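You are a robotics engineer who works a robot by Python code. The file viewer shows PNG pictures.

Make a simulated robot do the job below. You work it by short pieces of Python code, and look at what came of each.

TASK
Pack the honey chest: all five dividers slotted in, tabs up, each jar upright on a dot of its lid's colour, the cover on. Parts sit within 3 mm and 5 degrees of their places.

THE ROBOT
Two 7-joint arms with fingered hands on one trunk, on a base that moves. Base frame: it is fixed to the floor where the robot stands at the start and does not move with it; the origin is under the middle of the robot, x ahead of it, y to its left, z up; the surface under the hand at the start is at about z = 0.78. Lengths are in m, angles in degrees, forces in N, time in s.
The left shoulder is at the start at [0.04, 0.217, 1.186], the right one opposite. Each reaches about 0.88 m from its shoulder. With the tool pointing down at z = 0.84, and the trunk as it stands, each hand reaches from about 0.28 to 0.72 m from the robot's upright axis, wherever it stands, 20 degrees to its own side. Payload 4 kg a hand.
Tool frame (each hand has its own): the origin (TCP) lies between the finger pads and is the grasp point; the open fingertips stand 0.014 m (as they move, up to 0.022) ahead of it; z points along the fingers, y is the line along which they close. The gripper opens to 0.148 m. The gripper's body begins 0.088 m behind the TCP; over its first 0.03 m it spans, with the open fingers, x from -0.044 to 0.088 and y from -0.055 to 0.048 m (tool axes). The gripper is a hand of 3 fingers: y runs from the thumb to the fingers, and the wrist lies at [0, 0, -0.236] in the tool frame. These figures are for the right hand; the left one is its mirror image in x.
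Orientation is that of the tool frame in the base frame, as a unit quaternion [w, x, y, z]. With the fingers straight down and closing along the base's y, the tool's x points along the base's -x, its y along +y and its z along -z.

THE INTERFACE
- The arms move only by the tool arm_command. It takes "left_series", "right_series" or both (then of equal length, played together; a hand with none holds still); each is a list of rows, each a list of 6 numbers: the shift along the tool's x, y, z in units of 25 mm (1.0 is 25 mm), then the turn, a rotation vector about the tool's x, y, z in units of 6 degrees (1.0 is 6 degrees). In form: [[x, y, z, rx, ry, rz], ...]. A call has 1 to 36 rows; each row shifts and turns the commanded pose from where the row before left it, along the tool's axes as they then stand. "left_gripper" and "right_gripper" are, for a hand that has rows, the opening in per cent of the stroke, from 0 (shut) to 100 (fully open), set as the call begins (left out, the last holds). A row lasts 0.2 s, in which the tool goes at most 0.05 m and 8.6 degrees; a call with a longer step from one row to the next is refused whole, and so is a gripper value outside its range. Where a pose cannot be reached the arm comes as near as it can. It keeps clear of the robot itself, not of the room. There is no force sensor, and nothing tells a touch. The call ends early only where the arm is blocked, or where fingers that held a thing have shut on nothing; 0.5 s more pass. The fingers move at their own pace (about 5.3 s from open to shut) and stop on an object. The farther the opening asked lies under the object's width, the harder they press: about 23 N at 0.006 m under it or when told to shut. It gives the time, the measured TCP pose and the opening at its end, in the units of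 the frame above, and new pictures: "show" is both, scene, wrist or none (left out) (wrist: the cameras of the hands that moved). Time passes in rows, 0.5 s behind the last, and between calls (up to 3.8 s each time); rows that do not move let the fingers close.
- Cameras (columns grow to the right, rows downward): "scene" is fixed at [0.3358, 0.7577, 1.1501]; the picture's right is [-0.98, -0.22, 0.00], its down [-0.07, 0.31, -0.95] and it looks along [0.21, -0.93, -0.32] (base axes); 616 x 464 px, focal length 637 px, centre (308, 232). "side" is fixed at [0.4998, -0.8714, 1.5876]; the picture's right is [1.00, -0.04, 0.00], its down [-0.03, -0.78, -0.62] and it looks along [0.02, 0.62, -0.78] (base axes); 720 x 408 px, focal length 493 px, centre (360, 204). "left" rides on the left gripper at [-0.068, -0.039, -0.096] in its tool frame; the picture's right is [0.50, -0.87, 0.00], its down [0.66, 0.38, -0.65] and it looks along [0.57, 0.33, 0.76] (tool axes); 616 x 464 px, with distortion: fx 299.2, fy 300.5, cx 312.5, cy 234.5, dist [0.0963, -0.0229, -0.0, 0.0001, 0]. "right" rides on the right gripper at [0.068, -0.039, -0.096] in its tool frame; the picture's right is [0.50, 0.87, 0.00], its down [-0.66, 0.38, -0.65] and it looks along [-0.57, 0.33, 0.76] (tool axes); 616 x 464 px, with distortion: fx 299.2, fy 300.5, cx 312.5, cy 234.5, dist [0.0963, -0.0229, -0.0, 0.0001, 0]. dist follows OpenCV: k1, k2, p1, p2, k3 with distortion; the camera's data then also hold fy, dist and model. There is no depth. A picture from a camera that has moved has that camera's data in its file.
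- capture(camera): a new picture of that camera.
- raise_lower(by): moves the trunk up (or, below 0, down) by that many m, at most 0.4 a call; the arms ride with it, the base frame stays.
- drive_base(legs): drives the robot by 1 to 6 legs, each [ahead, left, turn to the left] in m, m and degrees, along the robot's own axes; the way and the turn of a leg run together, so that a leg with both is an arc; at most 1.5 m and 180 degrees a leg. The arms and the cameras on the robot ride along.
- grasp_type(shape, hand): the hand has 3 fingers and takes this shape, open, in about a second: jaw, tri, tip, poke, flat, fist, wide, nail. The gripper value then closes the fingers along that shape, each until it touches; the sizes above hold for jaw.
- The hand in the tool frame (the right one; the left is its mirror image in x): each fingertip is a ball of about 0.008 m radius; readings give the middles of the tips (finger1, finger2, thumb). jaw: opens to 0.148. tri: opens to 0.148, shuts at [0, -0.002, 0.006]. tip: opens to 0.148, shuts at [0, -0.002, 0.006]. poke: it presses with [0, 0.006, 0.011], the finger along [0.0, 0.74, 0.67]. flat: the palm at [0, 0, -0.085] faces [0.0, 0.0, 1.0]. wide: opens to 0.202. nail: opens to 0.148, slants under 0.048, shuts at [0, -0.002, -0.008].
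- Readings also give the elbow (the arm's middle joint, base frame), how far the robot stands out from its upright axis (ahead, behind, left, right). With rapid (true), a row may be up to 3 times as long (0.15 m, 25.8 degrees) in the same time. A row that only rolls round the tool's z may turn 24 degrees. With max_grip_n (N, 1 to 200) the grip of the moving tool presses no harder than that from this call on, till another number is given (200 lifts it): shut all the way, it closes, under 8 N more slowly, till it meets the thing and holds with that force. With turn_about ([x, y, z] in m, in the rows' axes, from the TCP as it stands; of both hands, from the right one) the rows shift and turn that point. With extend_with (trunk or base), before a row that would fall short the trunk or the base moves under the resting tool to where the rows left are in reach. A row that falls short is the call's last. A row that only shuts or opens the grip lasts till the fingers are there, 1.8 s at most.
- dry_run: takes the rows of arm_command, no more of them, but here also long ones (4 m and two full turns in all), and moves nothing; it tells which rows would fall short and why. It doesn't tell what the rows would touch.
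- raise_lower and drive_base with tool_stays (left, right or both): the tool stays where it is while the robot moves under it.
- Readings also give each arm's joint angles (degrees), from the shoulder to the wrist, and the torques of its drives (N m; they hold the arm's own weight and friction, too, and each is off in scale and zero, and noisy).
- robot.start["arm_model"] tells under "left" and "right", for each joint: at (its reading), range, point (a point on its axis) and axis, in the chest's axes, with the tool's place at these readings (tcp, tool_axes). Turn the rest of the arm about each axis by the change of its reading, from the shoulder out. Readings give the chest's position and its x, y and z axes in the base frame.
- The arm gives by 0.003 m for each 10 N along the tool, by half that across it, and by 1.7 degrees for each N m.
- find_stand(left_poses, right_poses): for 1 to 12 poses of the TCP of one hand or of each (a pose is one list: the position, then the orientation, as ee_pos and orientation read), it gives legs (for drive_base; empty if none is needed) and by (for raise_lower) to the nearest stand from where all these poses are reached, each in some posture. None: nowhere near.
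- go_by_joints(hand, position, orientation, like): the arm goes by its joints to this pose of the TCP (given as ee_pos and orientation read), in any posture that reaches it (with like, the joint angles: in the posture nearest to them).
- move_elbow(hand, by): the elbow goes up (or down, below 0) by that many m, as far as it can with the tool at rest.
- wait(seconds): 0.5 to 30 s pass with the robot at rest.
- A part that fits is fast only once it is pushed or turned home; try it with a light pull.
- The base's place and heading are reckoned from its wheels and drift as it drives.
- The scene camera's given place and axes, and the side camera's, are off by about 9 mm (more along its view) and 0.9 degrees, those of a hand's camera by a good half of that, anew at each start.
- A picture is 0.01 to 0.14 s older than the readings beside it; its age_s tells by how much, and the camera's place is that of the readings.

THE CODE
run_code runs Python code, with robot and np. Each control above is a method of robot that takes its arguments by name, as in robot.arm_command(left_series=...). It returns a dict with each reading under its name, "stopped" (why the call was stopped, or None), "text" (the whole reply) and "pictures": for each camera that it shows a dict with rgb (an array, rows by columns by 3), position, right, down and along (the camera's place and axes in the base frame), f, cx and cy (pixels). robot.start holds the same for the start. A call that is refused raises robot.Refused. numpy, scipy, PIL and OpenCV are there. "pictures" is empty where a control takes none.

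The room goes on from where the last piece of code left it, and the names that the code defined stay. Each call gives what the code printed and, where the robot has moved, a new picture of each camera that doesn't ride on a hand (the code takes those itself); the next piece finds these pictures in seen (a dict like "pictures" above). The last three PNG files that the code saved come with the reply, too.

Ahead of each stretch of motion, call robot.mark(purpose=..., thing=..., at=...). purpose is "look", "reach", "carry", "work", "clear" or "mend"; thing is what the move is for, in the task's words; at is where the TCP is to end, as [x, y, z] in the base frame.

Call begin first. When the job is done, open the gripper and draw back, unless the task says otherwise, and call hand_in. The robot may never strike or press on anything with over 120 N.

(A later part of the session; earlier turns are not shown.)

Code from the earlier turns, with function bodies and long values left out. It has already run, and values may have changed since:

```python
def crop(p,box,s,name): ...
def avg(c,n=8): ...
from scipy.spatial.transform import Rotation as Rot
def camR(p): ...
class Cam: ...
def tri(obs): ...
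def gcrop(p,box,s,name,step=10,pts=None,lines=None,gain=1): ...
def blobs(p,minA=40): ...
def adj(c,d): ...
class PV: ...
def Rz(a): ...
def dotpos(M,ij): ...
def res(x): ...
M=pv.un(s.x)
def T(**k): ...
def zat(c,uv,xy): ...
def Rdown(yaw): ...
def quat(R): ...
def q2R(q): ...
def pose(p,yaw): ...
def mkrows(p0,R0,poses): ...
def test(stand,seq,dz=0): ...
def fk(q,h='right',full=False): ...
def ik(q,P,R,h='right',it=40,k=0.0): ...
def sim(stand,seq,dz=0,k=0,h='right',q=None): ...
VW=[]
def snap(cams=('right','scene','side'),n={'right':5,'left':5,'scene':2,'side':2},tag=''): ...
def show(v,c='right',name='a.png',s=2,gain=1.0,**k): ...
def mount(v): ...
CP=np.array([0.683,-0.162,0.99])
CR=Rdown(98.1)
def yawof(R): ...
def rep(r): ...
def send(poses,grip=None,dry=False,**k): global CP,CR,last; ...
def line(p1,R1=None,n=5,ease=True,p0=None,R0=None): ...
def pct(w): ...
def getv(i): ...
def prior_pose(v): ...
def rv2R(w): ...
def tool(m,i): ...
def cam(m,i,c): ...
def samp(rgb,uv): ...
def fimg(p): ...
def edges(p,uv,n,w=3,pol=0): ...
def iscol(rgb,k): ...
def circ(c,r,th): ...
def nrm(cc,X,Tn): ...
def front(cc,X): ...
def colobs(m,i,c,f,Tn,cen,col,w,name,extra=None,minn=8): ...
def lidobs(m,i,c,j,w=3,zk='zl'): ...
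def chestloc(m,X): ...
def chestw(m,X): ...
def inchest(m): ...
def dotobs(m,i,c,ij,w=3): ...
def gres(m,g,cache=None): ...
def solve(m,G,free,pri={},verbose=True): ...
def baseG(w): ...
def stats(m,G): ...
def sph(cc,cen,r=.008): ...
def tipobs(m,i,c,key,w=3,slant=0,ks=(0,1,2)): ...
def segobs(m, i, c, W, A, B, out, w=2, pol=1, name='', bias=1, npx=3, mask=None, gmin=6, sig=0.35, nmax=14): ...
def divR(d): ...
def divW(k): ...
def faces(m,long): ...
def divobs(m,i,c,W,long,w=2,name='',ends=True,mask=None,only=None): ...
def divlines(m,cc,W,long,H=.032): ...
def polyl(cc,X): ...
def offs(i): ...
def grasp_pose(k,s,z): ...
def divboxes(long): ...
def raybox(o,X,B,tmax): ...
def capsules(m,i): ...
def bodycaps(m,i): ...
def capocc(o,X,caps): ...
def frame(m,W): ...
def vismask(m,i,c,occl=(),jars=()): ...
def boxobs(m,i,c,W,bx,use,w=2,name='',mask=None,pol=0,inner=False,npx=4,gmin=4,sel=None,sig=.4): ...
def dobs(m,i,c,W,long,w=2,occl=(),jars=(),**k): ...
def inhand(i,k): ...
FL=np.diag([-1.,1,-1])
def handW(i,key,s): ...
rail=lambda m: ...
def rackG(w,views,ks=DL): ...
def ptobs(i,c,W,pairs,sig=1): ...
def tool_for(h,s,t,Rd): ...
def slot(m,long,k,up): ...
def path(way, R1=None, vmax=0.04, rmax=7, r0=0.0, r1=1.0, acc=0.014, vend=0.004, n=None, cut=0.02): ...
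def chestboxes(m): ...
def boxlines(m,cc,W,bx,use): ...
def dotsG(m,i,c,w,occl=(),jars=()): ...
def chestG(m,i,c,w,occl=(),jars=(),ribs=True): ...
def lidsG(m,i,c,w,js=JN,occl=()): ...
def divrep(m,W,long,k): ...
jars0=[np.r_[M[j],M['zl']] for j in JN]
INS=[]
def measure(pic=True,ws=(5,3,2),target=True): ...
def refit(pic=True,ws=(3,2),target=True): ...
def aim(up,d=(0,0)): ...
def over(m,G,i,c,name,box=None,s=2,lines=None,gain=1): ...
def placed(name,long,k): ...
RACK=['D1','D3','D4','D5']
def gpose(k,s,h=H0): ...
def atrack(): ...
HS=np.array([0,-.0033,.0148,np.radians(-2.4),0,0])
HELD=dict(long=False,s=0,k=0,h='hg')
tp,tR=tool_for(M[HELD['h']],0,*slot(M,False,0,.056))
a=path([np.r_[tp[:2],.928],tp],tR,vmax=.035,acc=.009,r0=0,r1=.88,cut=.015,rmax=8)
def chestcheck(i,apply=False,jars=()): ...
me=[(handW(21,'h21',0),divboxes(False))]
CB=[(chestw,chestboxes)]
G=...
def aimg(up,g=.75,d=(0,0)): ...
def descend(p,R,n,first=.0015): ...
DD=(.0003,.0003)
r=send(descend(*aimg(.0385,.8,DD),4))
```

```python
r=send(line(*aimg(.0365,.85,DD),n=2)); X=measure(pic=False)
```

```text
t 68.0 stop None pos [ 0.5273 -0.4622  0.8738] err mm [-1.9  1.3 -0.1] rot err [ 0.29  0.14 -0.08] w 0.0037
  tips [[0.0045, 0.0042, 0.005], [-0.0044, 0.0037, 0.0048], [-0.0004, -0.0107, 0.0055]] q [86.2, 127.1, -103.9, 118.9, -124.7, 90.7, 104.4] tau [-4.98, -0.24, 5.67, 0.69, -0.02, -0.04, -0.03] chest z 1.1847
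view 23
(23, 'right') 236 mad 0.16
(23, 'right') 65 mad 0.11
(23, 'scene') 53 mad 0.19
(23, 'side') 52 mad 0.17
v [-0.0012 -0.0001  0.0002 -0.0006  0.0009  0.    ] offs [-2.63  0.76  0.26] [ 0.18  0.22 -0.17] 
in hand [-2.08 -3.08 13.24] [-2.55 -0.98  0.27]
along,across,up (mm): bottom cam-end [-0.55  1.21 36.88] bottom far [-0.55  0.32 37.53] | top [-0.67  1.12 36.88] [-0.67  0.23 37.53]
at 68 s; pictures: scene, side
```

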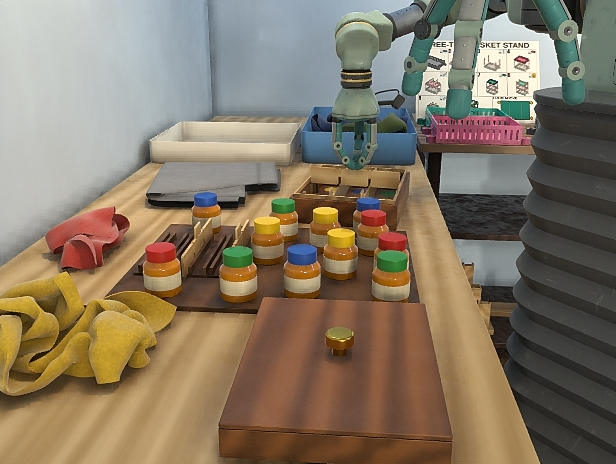

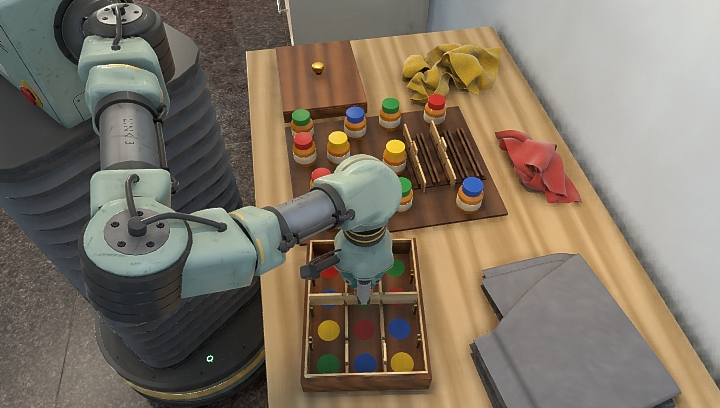

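```python
p,R=aimg(.0355,1,DD); R=rv2R(.6*Rot.from_matrix(R@CR.T).as_rotvec())@CR
def aimR(up,R,d):
    # keep the given commanded orientation, put the middle of the lower edge on its place
    dp,dr=offs(HELD['i']); Ra=rv2R(dr)@R; h=M[HELD['h']]; H=M['db'][7]; t,Rd=slot(M,HELD['long'],HELD['k'],up-H)
    return t+Rd@[d[0],d[1],0]-Ra@((rv2R(h[3:])@FL)@np.array([-HELD['s'],0,-H])+h[:3])-dp,R
def step(up,gr=.6,d=None):
    p,R=aim(up); R=rv2R(gr*Rot.from_matrix(R@CR.T).as_rotvec())@CR; return aimR(up,R,DD if d is None else d)
p,R=step(.0355); print((p-CP)*1e3)
r=send(line(p,R,n=1)); X=measure()
```

```text
[ 0.9425 -0.3845 -1.7039]
t 68.5 stop None pos [ 0.5295 -0.4632  0.8717] err mm [-0.7  0.7 -0.5] rot err [ 0.39  0.14 -0.25] w 0.0037
  tips [[0.0045, 0.0042, 0.005], [-0.0044, 0.0037, 0.0048], [-0.0004, -0.0107, 0.0055]] q [86.3, 126.9, -104.3, 118.4, -124.6, 90.3, 104.2] tau [-4.52, -0.76, 5.66, 0.77, -0.04, -0.18, -0.04] chest z 1.1847
view 24
(24, 'right') 254 mad 0.18
(24, 'right') 64 mad 0.11
(24, 'scene') 51 mad 0.26
(24, 'side') 53 mad 0.17
v [-0.0013 -0.0001  0.0003 -0.0002  0.0006  0.0005] offs [-1.99  0.23  0.37] [ 0.3   0.1  -0.29] 
in hand [-2.01 -3.12 13.18] [-2.59 -0.86  0.13]
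along,across,up (mm): bottom cam-end [ 0.9  -0.01 35.55] bottom far [ 0.9  -0.29 35.8 ] | top [ 0.85 -0.14 35.54] [ 0.85 -0.42 35.8 ]
at 68 s; pictures: scene, side, a.png, b.png
```

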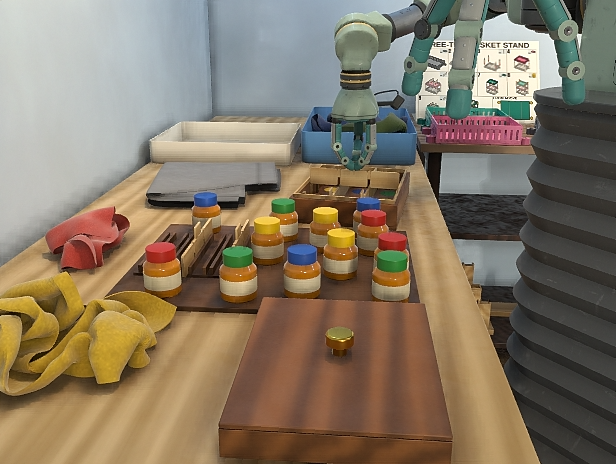

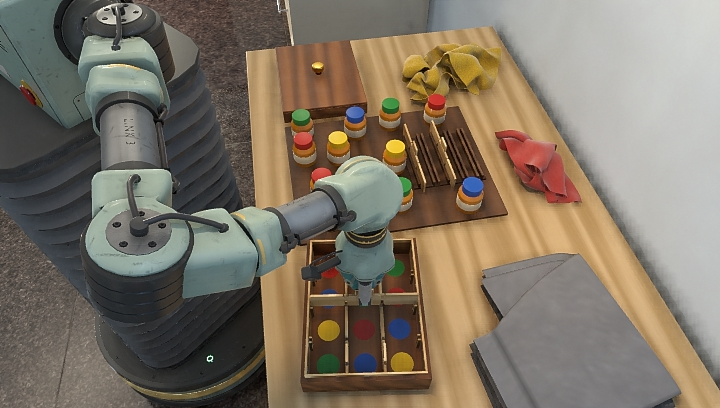

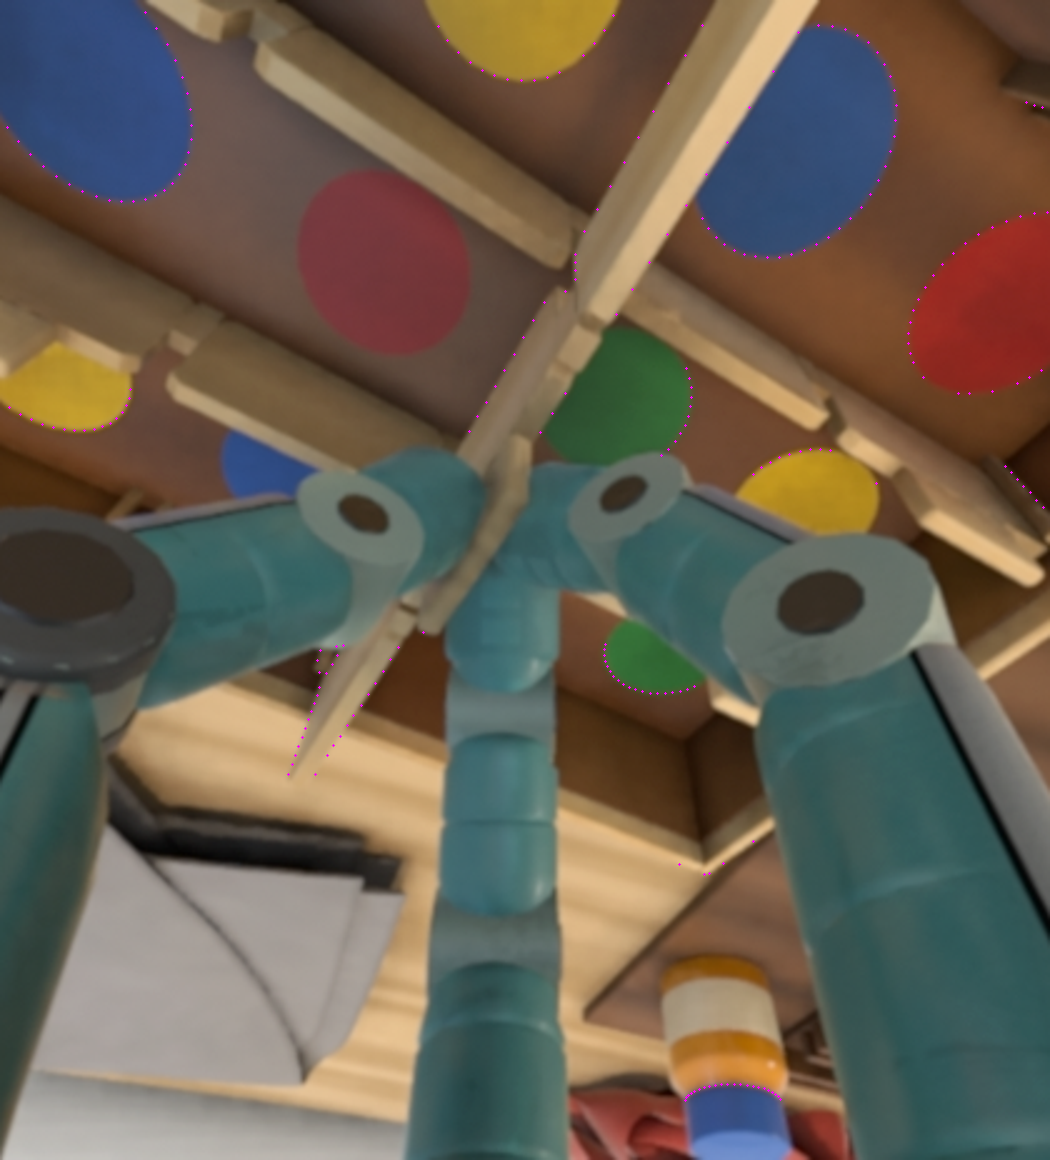

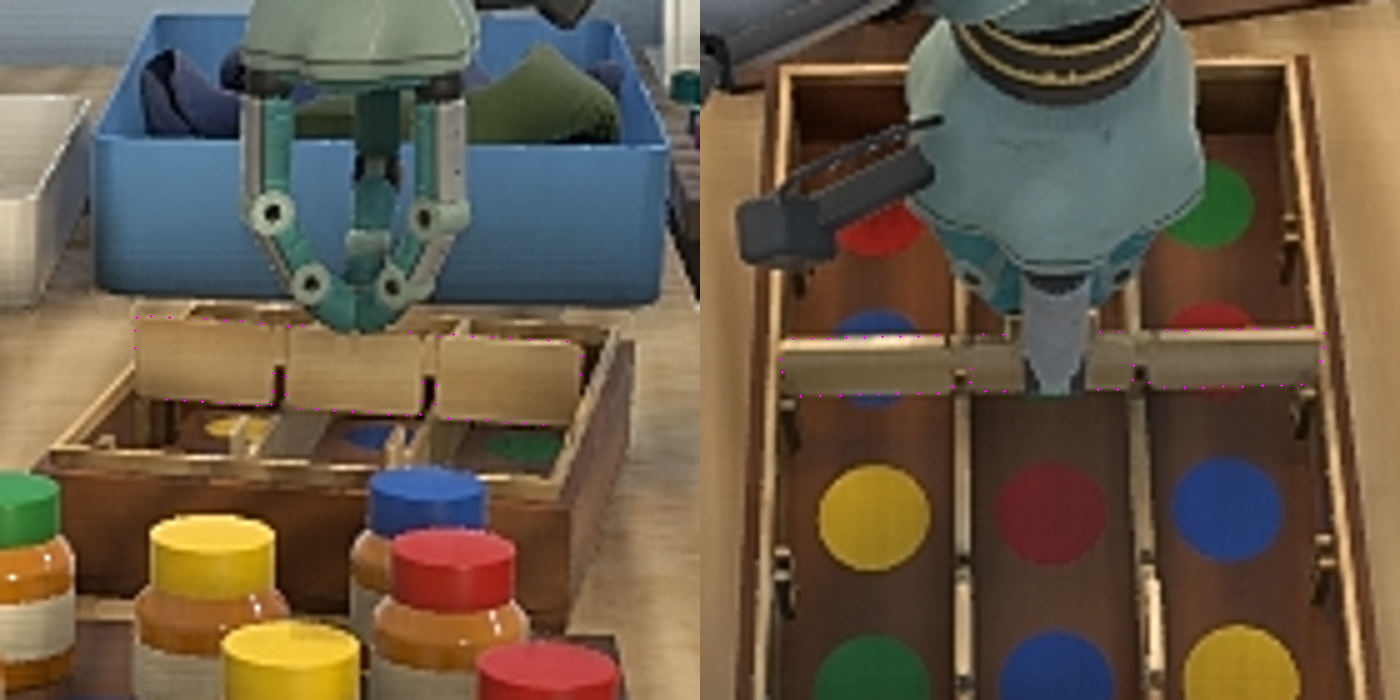

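```python
p,R=step(.029,.3,(.0003,.0001)); print((p-CP)*1e3)
r=send(descend(p,R,1,first=.0015)); X=measure(pic=False)
```

```text
[-0.5823  0.2984 -6.6741]
t 69.3 stop None pos [ 0.5301 -0.4631  0.8659] err mm [0.5 0.5 0.4] rot err [-0.24 -0.01 -0.5 ] w 0.0037
  tips [[0.0045, 0.0042, 0.005], [-0.0044, 0.0037, 0.0048], [-0.0004, -0.0107, 0.0055]] q [86.5, 126.3, -105.7, 118.3, -125.4, 89.5, 105.3] tau [-5.53, 0.22, 6.17, 1.06, -0.04, -0.07, -0.05] chest z 1.1847
view 25
(25, 'right') 248 mad 0.18
(25, 'right') 66 mad 0.12
(25, 'scene') 40 mad 0.17
(25, 'side') 46 mad 0.17
v [-0.0012 -0.      0.0004  0.0006  0.001   0.0016] offs [-1.26  0.46  0.34] [-0.15  0.02 -0.31] 
in hand [-1.72 -3.15 12.99] [-2.58 -1.03  0.09]
along,across,up (mm): bottom cam-end [ 0.9   0.   28.72] bottom far [ 0.9  -0.15 29.68] | top [ 0.72  0.18 28.72] [ 0.72  0.03 29.68]
at 69 s; pictures: scene, side
```

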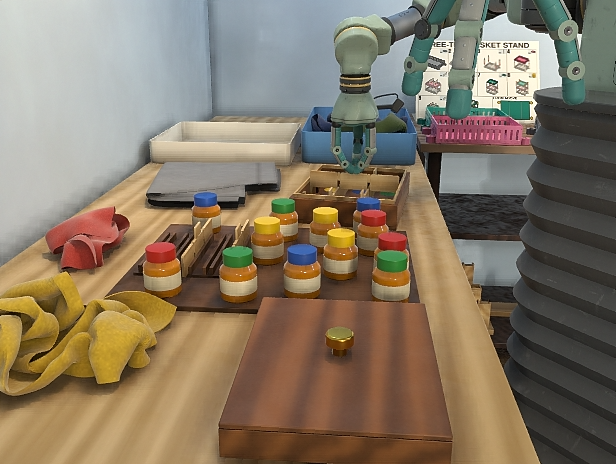

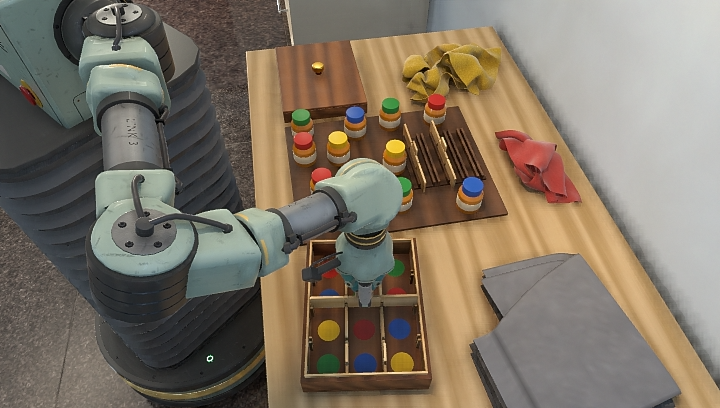

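```python
r=send(descend(CP+[-.0012,.0004,-.0175],CR,3)); X=measure(pic=False)
```

```text
t 70.6 stop None pos [ 0.5281 -0.4647  0.849 ] err mm [-0.3 -1.5  1. ] rot err [-0.23 -0.01 -0.27] w 0.0037
  tips [[0.0045, 0.0042, 0.005], [-0.0044, 0.0037, 0.0048], [-0.0001, -0.0094, 0.005]] q [87.9, 125.9, -109.6, 117.5, -126.1, 86.6, 106.6] tau [-4.8, -0.01, 5.49, 0.86, -0.33, 0.0, 0.04] chest z 1.1847
view 26
(26, 'right') 187 mad 0.19
(26, 'right') 53 mad 0.10
(26, 'scene') 17 mad 0.25
(26, 'side') 38 mad 0.13
v [-0.0013  0.     -0.0004  0.0011  0.0013 -0.0006] offs [-1.57 -1.12  0.26] [-0.11  0.08 -0.35] 
in hand [-1.96 -2.79 13.11] [-3.45 -0.46 -0.23]
along,across,up (mm): bottom cam-end [-0.77 -0.69 11.99] bottom far [-0.78 -0.   10.95] | top [-0.58 -1.04 11.99] [-0.58 -0.35 10.95]
at 71 s; pictures: scene, side
```

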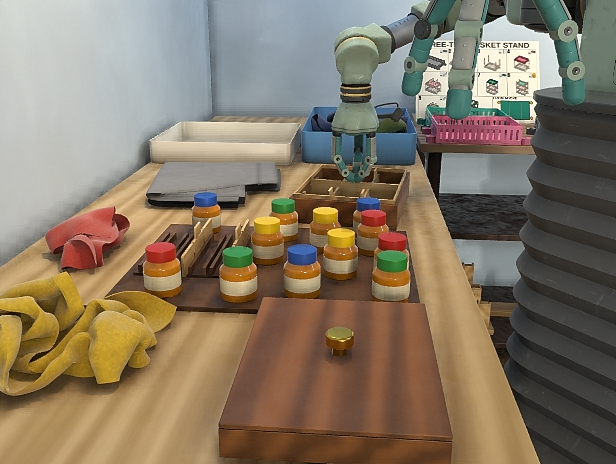

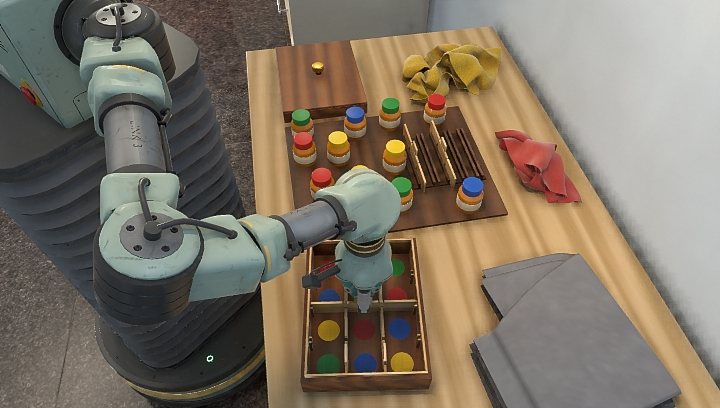

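```python
r=send(descend(CP+[.0004,.0009,-.0118],CR,2)); X=measure()
```

```text
t 72.1 stop None pos [ 0.5282 -0.4624  0.8367] err mm [-0.6 -0.1  0.5] rot err [-0.12 -0.12 -0.38] w 0.0037
  tips [[0.0045, 0.0042, 0.005], [-0.0044, 0.0037, 0.0048], [-0.0001, -0.0094, 0.005]] q [88.8, 125.2, -112.1, 116.9, -126.7, 84.9, 107.8] tau [-4.38, -0.95, 5.38, 1.03, -0.1, -0.11, 0.02] chest z 1.1847
view 27
(27, 'right') 186 mad 0.18
(27, 'right') 50 mad 0.09
(27, 'scene') 12 mad 0.45
(27, 'side') 37 mad 0.16
v [-0.001  -0.0009  0.0006 -0.0005  0.0005  0.0004] offs [-1.66 -0.63  0.85] [-0.17 -0.   -0.3 ] 
in hand [-2.02 -2.98 13.32] [-2.73 -0.34 -0.09]
along,across,up (mm): bottom cam-end [-0.39  0.17  0.64] bottom far [-0.39  0.58 -0.52] | top [-0.17  0.27  0.64] [-0.18  0.69 -0.52]
at 72 s; pictures: scene, side, a.png, b.png
```

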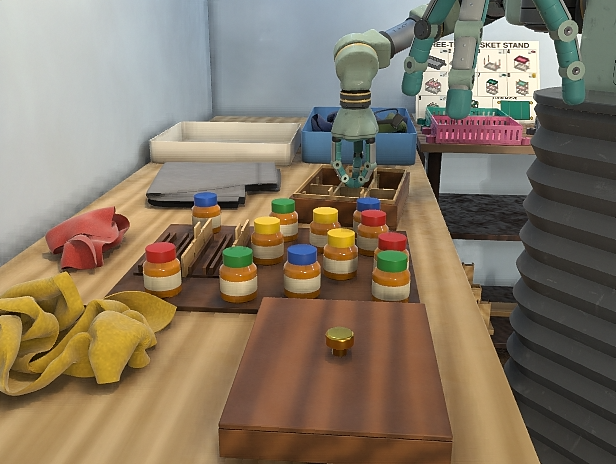

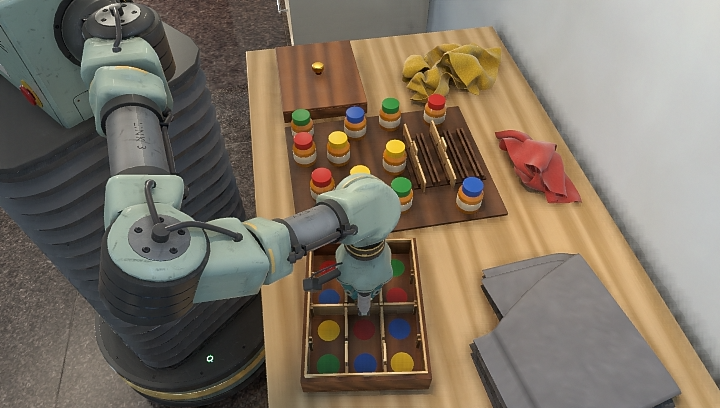

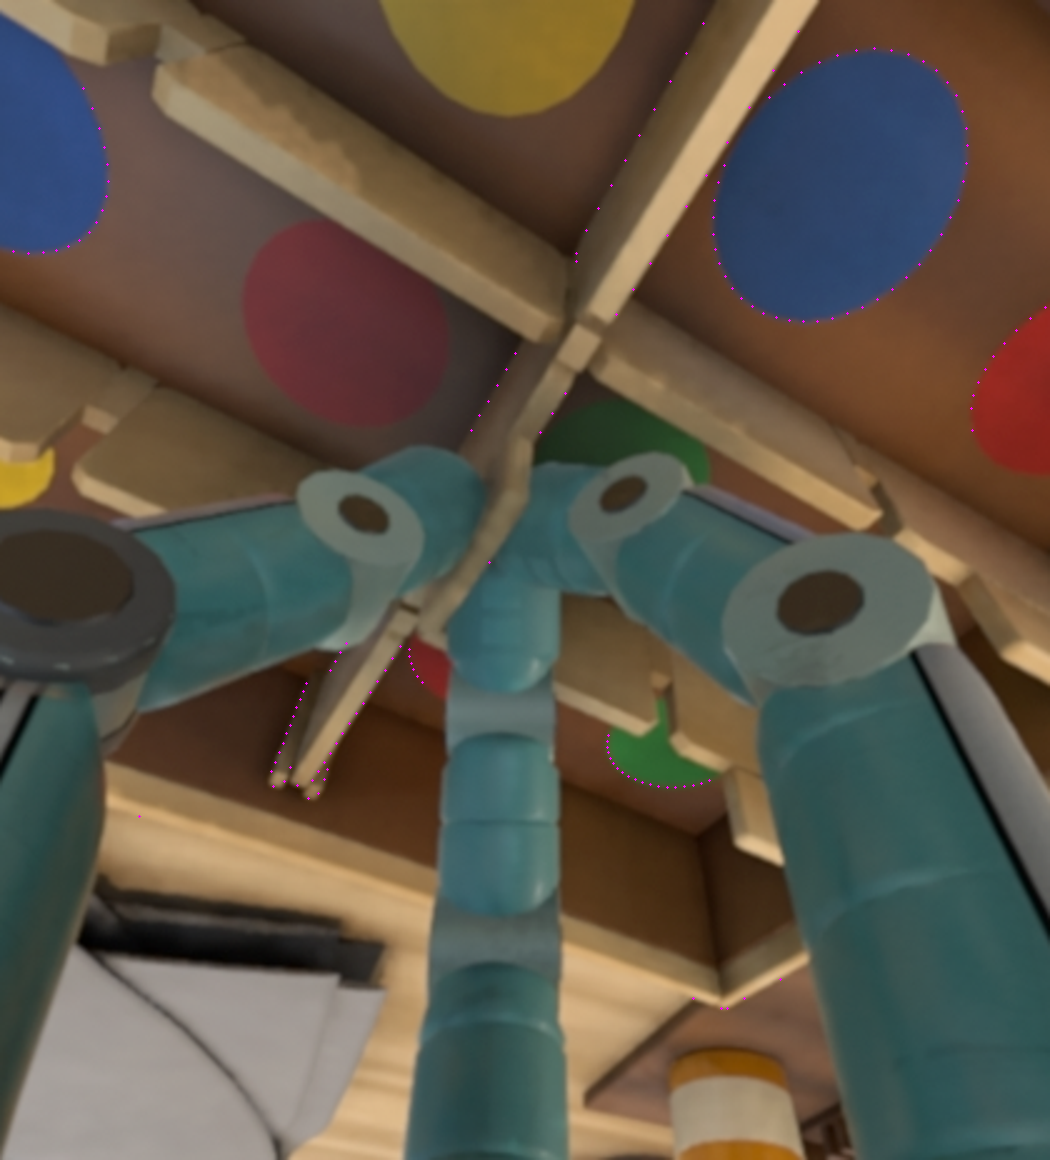

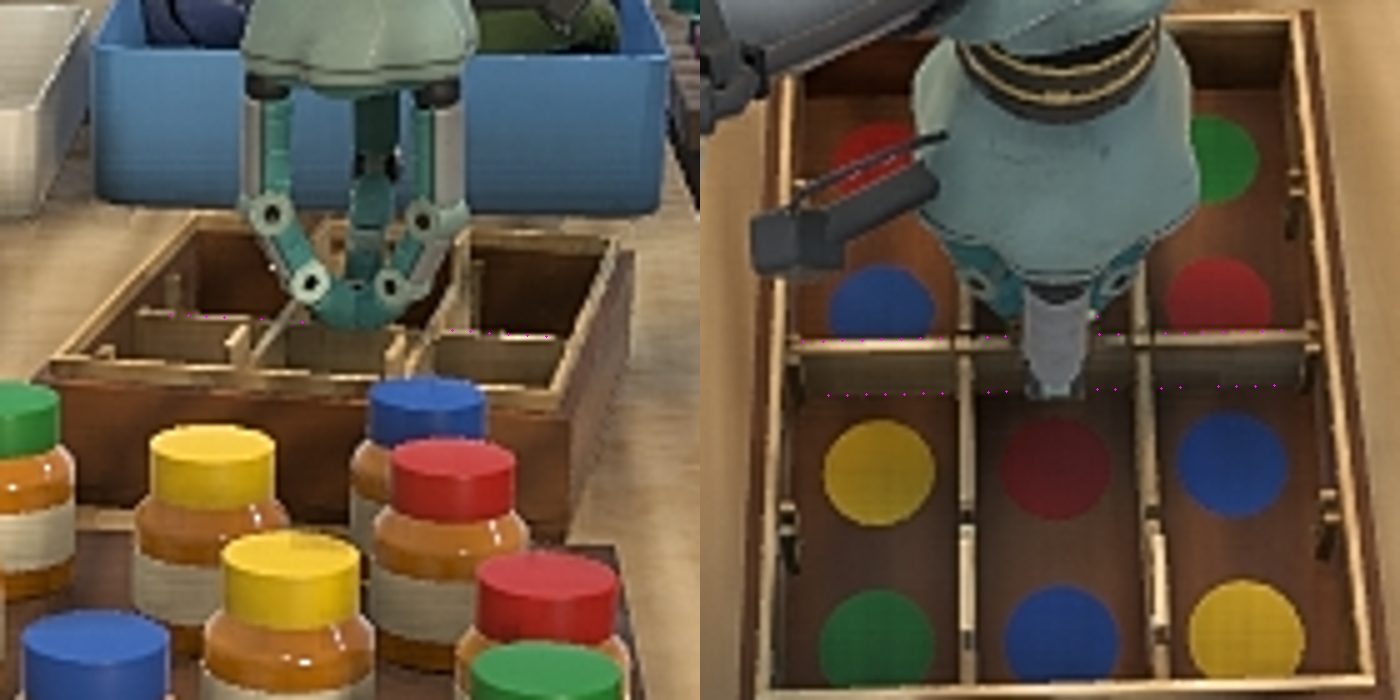

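```python
def mk(purpose,thing,at): robot.mark(purpose=purpose,thing=thing,at=[round(float(x),4) for x in at])
def go(a,**k):
    r=send(a,dry=True) if False else robot.dry_run(right_series=mkrows(CP,CR,a))
    assert 'every row' in r['text'], r['text']
    r=send(a,**k); assert not r['stopped']; return r
placed('S0',False,0)
mk('clear','short divider',CP)
r=send([(CP,CR)]*2,grip=pct(.017))
gp,gR=gpose('D3',0,HS)
mk('reach','short divider',gp)
r=go(path([np.r_[CP[:2],.905],np.r_[gp[:2],.91],gp],gR,r0=.1,r1=.82,rmax=8,cut=.018))
dp,dr=atrack(); i=len(VW)-1; VW[-1]['side']=avg('side',2); VW[-1]['scene']=avg('scene',2); chestcheck(i); print(inhand(i,'D3'))
```

```text
t 73.3 stop None pos [ 0.5284 -0.4623  0.8362] err mm [-0.4 -0.  -0. ] rot err [-0.12 -0.12 -0.38] w 0.0166
  tips [[0.014, 0.008, 0.0058], [-0.014, 0.0075, 0.0054], [0.0004, -0.0167, 0.0058]] q [88.8, 125.2, -112.2, 116.8, -126.8, 84.8, 107.9] tau [-4.52, -0.6, 5.89, 1.45, -0.04, -0.02, 0.0] chest z 1.1847
t 77.8 stop None pos [ 0.7063 -0.0978  0.8424] err mm [ 0.8  0.  -1.8] rot err [-0.19 -0.05 -0.19] w 0.0167
  tips [[0.014, 0.008, 0.0058], [-0.014, 0.0075, 0.0054], [0.0005, -0.0162, 0.0058]] q [73.6, 66.3, -85.6, 83.9, -125.4, 92.4, 30.7] tau [13.02, 3.15, 6.34, 0.81, -0.03, -0.16, 0.01] chest z 1.1855
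view 28
(28, 'right') 141 mad 0.32
v [-0.0012  0.0001  0.0002  0.0017  0.0003 -0.0005] offs [-0.56 -0.15 -1.71] [-0.08 -0.04 -0.22]
chest moved [-0.01 -0.03] 0.02
(array([-0.0001, -0.0039,  0.0131]), array([-1.7844, -0.0695, -0.2154]))
at 78 s; pictures: scene, side, a.png
```

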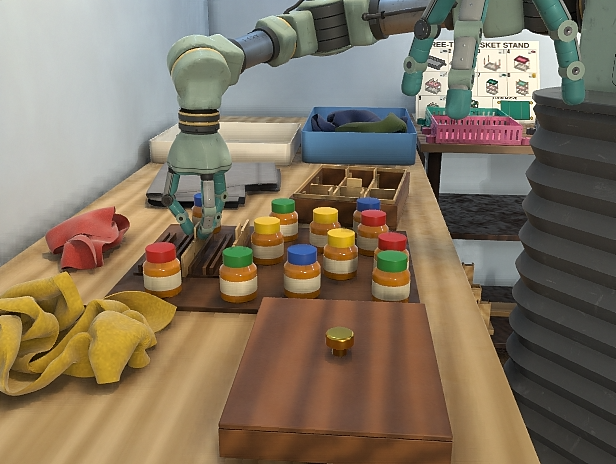

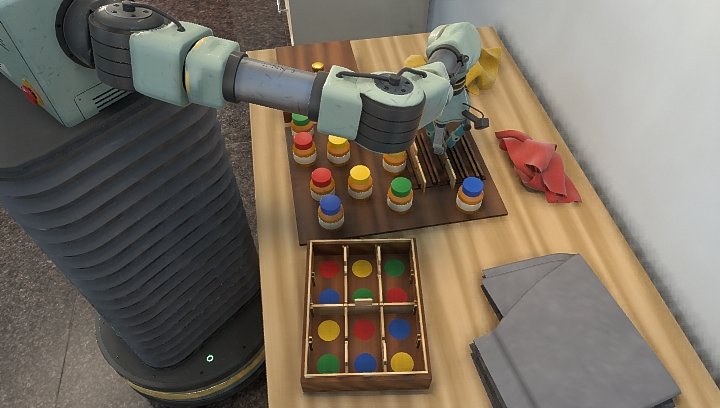

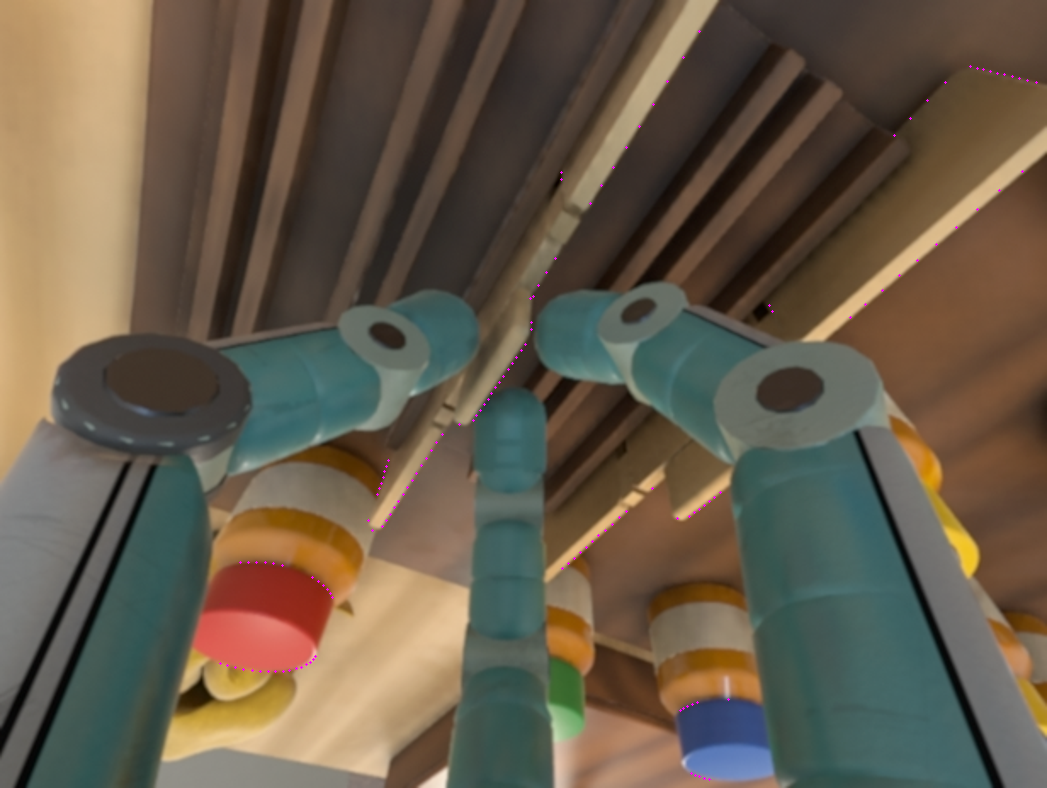

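```python
r=send([(CP,CR)]*3,grip=0,max_grip_n=20)
assert .002<r['right_width']<.008
RACK.remove('D3'); M['hg']=np.array([-.0002,-.0031,.0133,np.radians(-2.5),np.radians(-.3),0]); HELD=dict(long=False,s=0,k=-1,h='hg')
tp,tR=tool_for(M['hg'],0,*slot(M,False,-1,.056))
mk('carry','short divider',tp-[0,0,.056])
r=go(path([np.r_[CP[:2],.93],np.r_[tp[:2],.928],tp],tR,vmax=.035,acc=.009,r0=.13,r1=.88,cut=.016,rmax=8)); X=measure(ws=(8,5,3,2))
```

```text
t 80.2 stop None pos [ 0.7057 -0.0995  0.8432] err mm [ 0.2 -1.7 -1. ] rot err [-0.19 -0.06 -0.03] w 0.0039
  tips [[0.0057, 0.0045, 0.004], [-0.0038, 0.0036, 0.005], [0.0005, -0.01, 0.0045]] q [73.6, 66.4, -85.6, 84.1, -125.5, 92.4, 30.7] tau [13.85, 3.36, 6.42, 1.63, 0.01, 0.12, 0.0] chest z 1.1855
t 85.2 stop None pos [ 0.53   -0.5226  0.893 ] err mm [ 0.3  1.8 -0. ] rot err [-0.25  0.05 -0.15] w 0.0039
  tips [[0.0057, 0.0045, 0.004], [-0.0042, 0.0044, 0.0058], [0.0005, -0.01, 0.0045]] q [88.0, 132.4, -100.6, 111.5, -124.3, 95.4, 89.5] tau [-7.11, -0.94, 6.52, 0.41, -0.03, 0.06, 0.06] chest z 1.1864
view 29
(29, 'right') 198 mad 0.22
(29, 'right') 66 mad 0.21
(29, 'scene') 57 mad 0.21
(29, 'side') 50 mad 0.16
v [-0.0009 -0.0001 -0.      0.001   0.0006 -0.0005] offs [-0.72  1.29 -0.43] [-0.18  0.06 -0.2 ] 
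in hand [-0.52 -2.12 12.19] [-2.33  0.19 -0.64]
along,across,up (mm): bottom cam-end [-0.73  1.41 57.55] bottom far [-0.74  2.75 55.74] | top [-0.4   1.61 57.55] [-0.41  2.95 55.74]
at 85 s; pictures: scene, side, a.png, b.png
```

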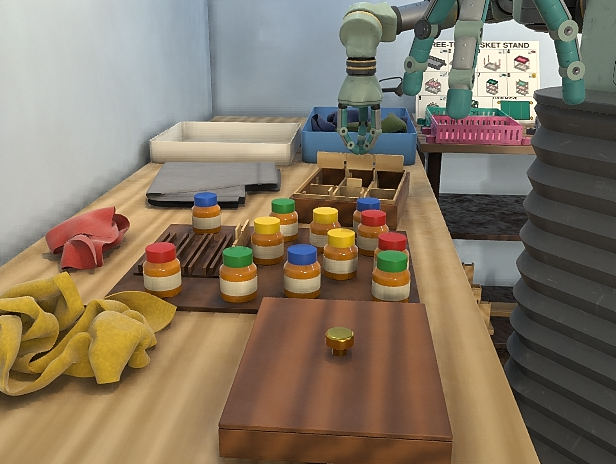

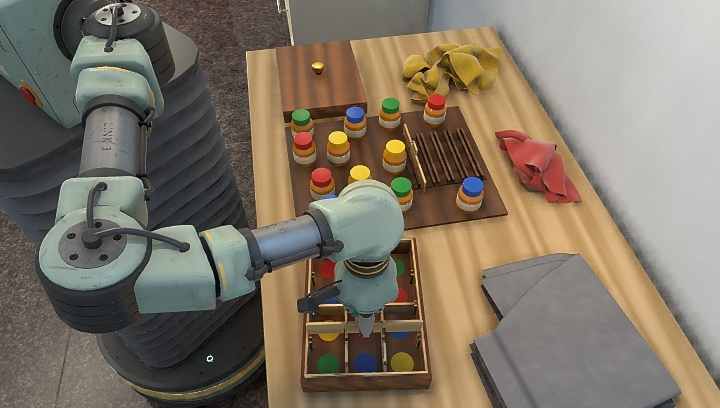

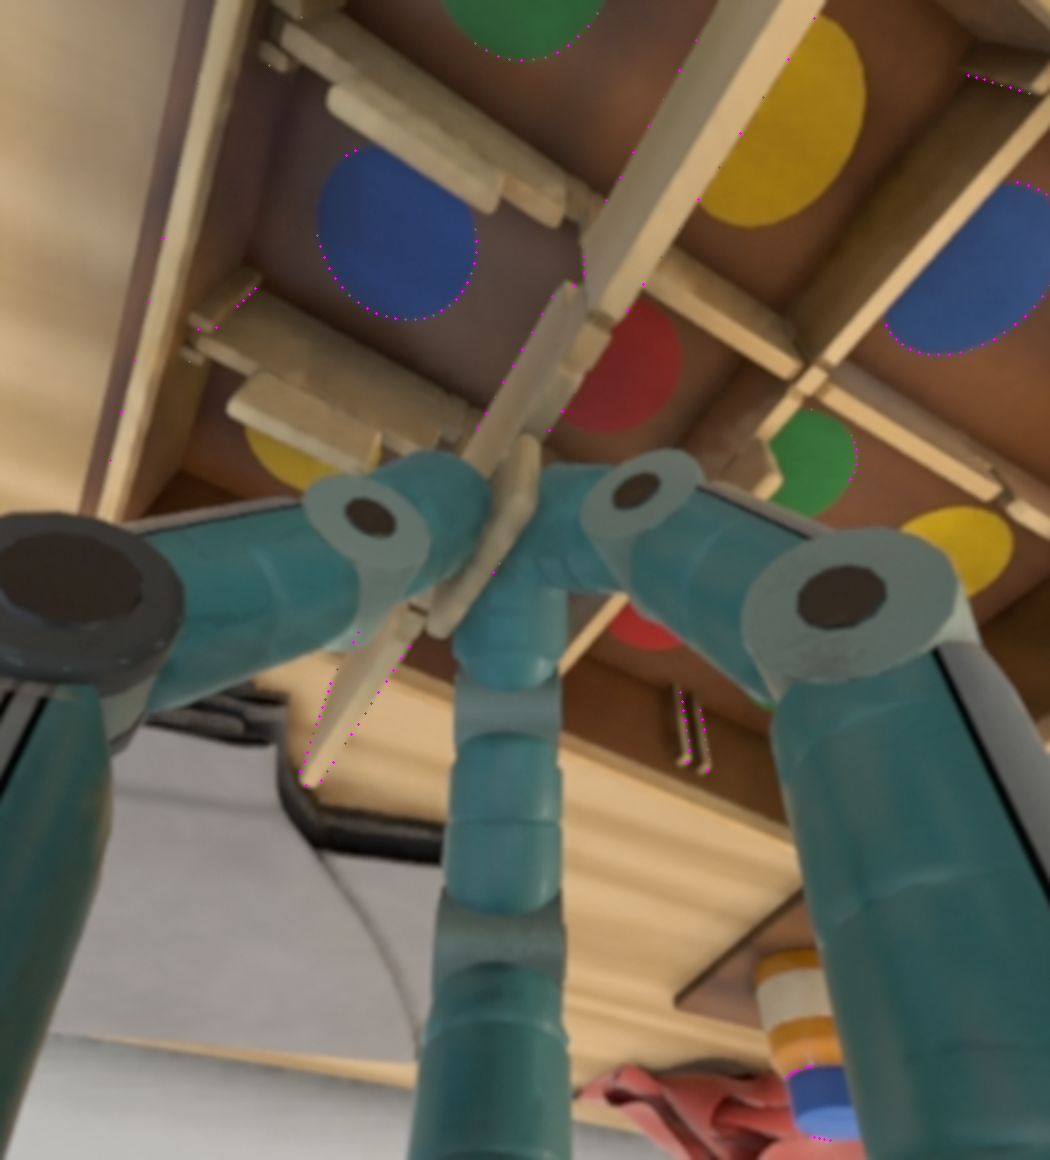

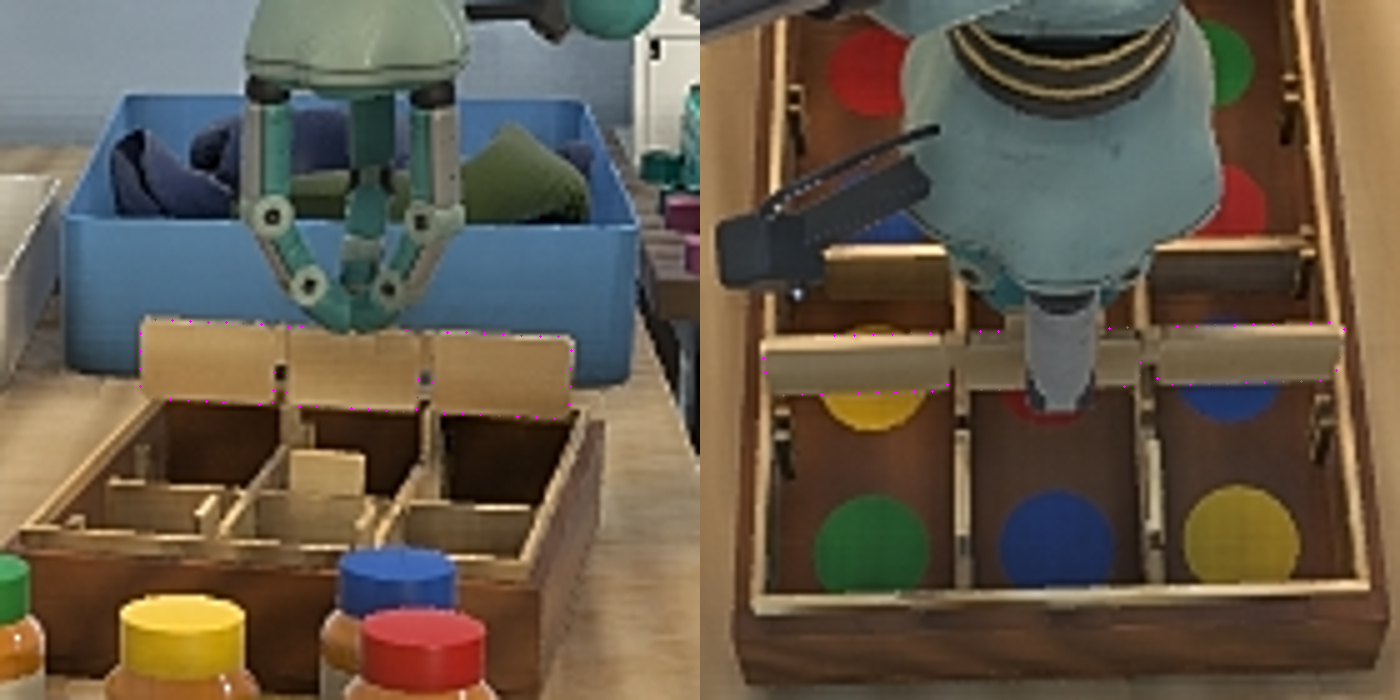

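```python
DD=(.0001,.0001)
r=send(descend(*step(.0375,.9,(.0004,.0005)),4)); X=measure(pic=False)
```

```text
t 86.7 stop None pos [ 0.5296 -0.5258  0.8753] err mm [-0.9  0.4  1.4] rot err [-0.33  0.09 -0.33] w 0.0039
  tips [[0.0057, 0.0045, 0.004], [-0.0042, 0.0044, 0.0058], [0.0005, -0.01, 0.0045]] q [89.9, 132.5, -104.2, 110.7, -125.1, 92.6, 90.7] tau [-6.75, -1.31, 5.93, 0.62, -0.01, -0.15, -0.01] chest z 1.1864
view 30
(30, 'right') 182 mad 0.18
(30, 'right') 62 mad 0.15
(30, 'scene') 50 mad 0.26
(30, 'side') 48 mad 0.14
v [-0.0003 -0.     -0.0007 -0.0005  0.0008  0.0007] offs [-1.44  0.02  0.5 ] [-0.34  0.13 -0.32] 
in hand [-0.63 -2.14 12.03] [-2.34  0.29 -0.68]
along,across,up (mm): bottom cam-end [-0.35 -0.82 38.96] bottom far [-0.35 -0.96 38.24] | top [-0.22 -0.71 38.96] [-0.22 -0.85 38.24]
at 87 s; pictures: scene, side
```

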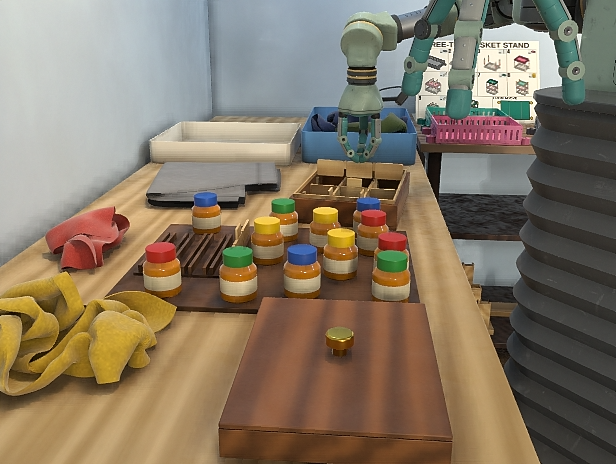

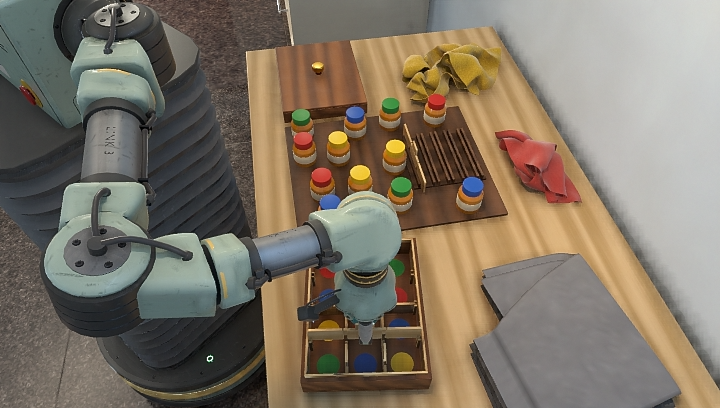

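```python
r=send(descend(*step(.031,.4,(.0001,-.0001)),2)); X=measure(pic=False)
```

```text
t 87.7 stop None pos [ 0.5304 -0.5255  0.8683] err mm [-0.4 -0.   2. ] rot err [ 0.28 -0.04 -0.34] w 0.0039
  tips [[0.0057, 0.0045, 0.004], [-0.0042, 0.0044, 0.0058], [0.0005, -0.01, 0.0045]] q [90.9, 132.7, -105.7, 110.4, -125.1, 91.4, 90.9] tau [-6.37, -0.7, 6.01, 1.34, -0.18, -0.09, 0.05] chest z 1.1864
view 31
(31, 'right') 185 mad 0.22
(31, 'right') 65 mad 0.15
(31, 'scene') 38 mad 0.31
(31, 'side') 43 mad 0.19
v [-0.0007  0.0004 -0.0006 -0.0001  0.0015  0.0008] offs [-1.83  0.47  0.78] [ 0.23 -0.06 -0.3 ] 
in hand [-0.64 -2.16 11.97] [-2.33  0.38 -0.75]
along,across,up (mm): bottom cam-end [-0.17  0.66 31.35] bottom far [-0.17  0.88 31.27] | top [-0.15  0.4  31.35] [-0.15  0.62 31.27]
at 88 s; pictures: scene, side
```

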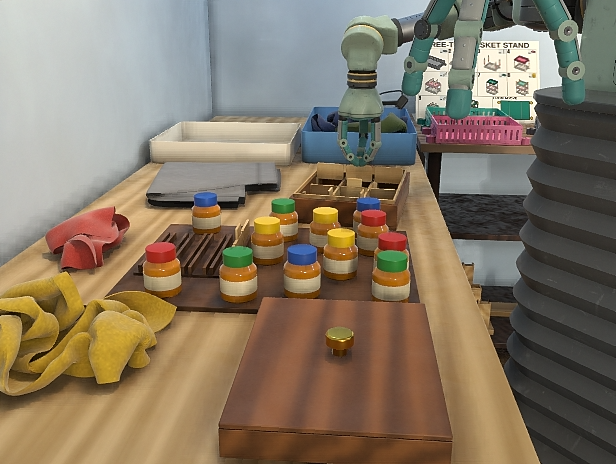

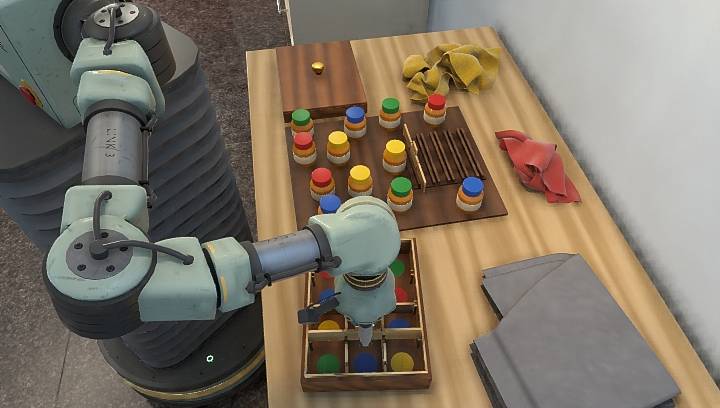

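```python
h0=M[HELD['h']].copy()
r=send(descend(CP+[.0001,-.0004,-.019],CR,3)); X=measure(pic=False)
if X[:2,2].max()<.0142 and abs(M[HELD['h']][2]-h0[2])<.001:
    dh=CR@(M[HELD['h']][:3]-h0[:3]); d=-.7*(X[2:,:2].mean(0)-dh[:2])
    r=send(descend(CP+[d[0],d[1],-X[:2,2].mean()],CR,2)); X=measure()
```

```text
t 89.0 stop None pos [ 0.5292 -0.5249  0.8487] err mm [-1.7  1.   1.4] rot err [ 0.28 -0.04 -0.23] w 0.0039
  tips [[0.0057, 0.0045, 0.004], [-0.0042, 0.0044, 0.0058], [0.0005, -0.01, 0.0045]] q [92.6, 132.6, -108.7, 109.5, -125.9, 89.5, 91.3] tau [-7.17, -1.01, 5.57, 0.79, -0.18, 0.18, 0.03] chest z 1.1818
view 32
(32, 'right') 152 mad 0.19
(32, 'right') 56 mad 0.16
(32, 'scene') 17 mad 0.29
(32, 'side') 36 mad 0.13
v [ 0.     -0.0008  0.0003 -0.001   0.001   0.0001] offs [-2.17 -0.52  1.6 ] [ 0.18 -0.04 -0.28] 
in hand [-0.45 -2.01 11.77] [-2.94  0.59 -0.8 ]
along,across,up (mm): bottom cam-end [-0.73 -0.36 13.72] bottom far [-0.73  0.09 12.95] | top [-0.59 -0.95 13.72] [-0.59 -0.5  12.94]
t 89.9 stop None pos [ 0.5311 -0.5243  0.8353] err mm [-0.1  0.9  1.4] rot err [ 0.28 -0.04 -0.34] w 0.0039
  tips [[0.0057, 0.0045, 0.004], [-0.0042, 0.0044, 0.0058], [0.0005, -0.01, 0.0045]] q [94.0, 131.9, -111.3, 108.8, -126.5, 88.0, 92.5] tau [-6.58, -3.32, 5.71, 1.49, 0.05, -0.16, 0.08] chest z 1.1817
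view 33
(33, 'right') 134 mad 0.22
(33, 'right') 50 mad 0.15
(33, 'scene') 13 mad 0.29
(33, 'side') 32 mad 0.18
v [-0.0008 -0.0003  0.0003 -0.0003  0.0012 -0.    ] offs [-1.4   0.43  1.54] [ 0.2   0.02 -0.35] 
in hand [ 0.28 -2.37 11.27] [-2.36  0.66 -0.85]
along,across,up (mm): bottom cam-end [-0.51  0.6   1.06] bottom far [-0.51  0.94 -0.16] | top [-0.28  0.34  1.05] [-0.28  0.68 -0.16]
at 90 s; pictures: scene, side, a.png, b.png
```

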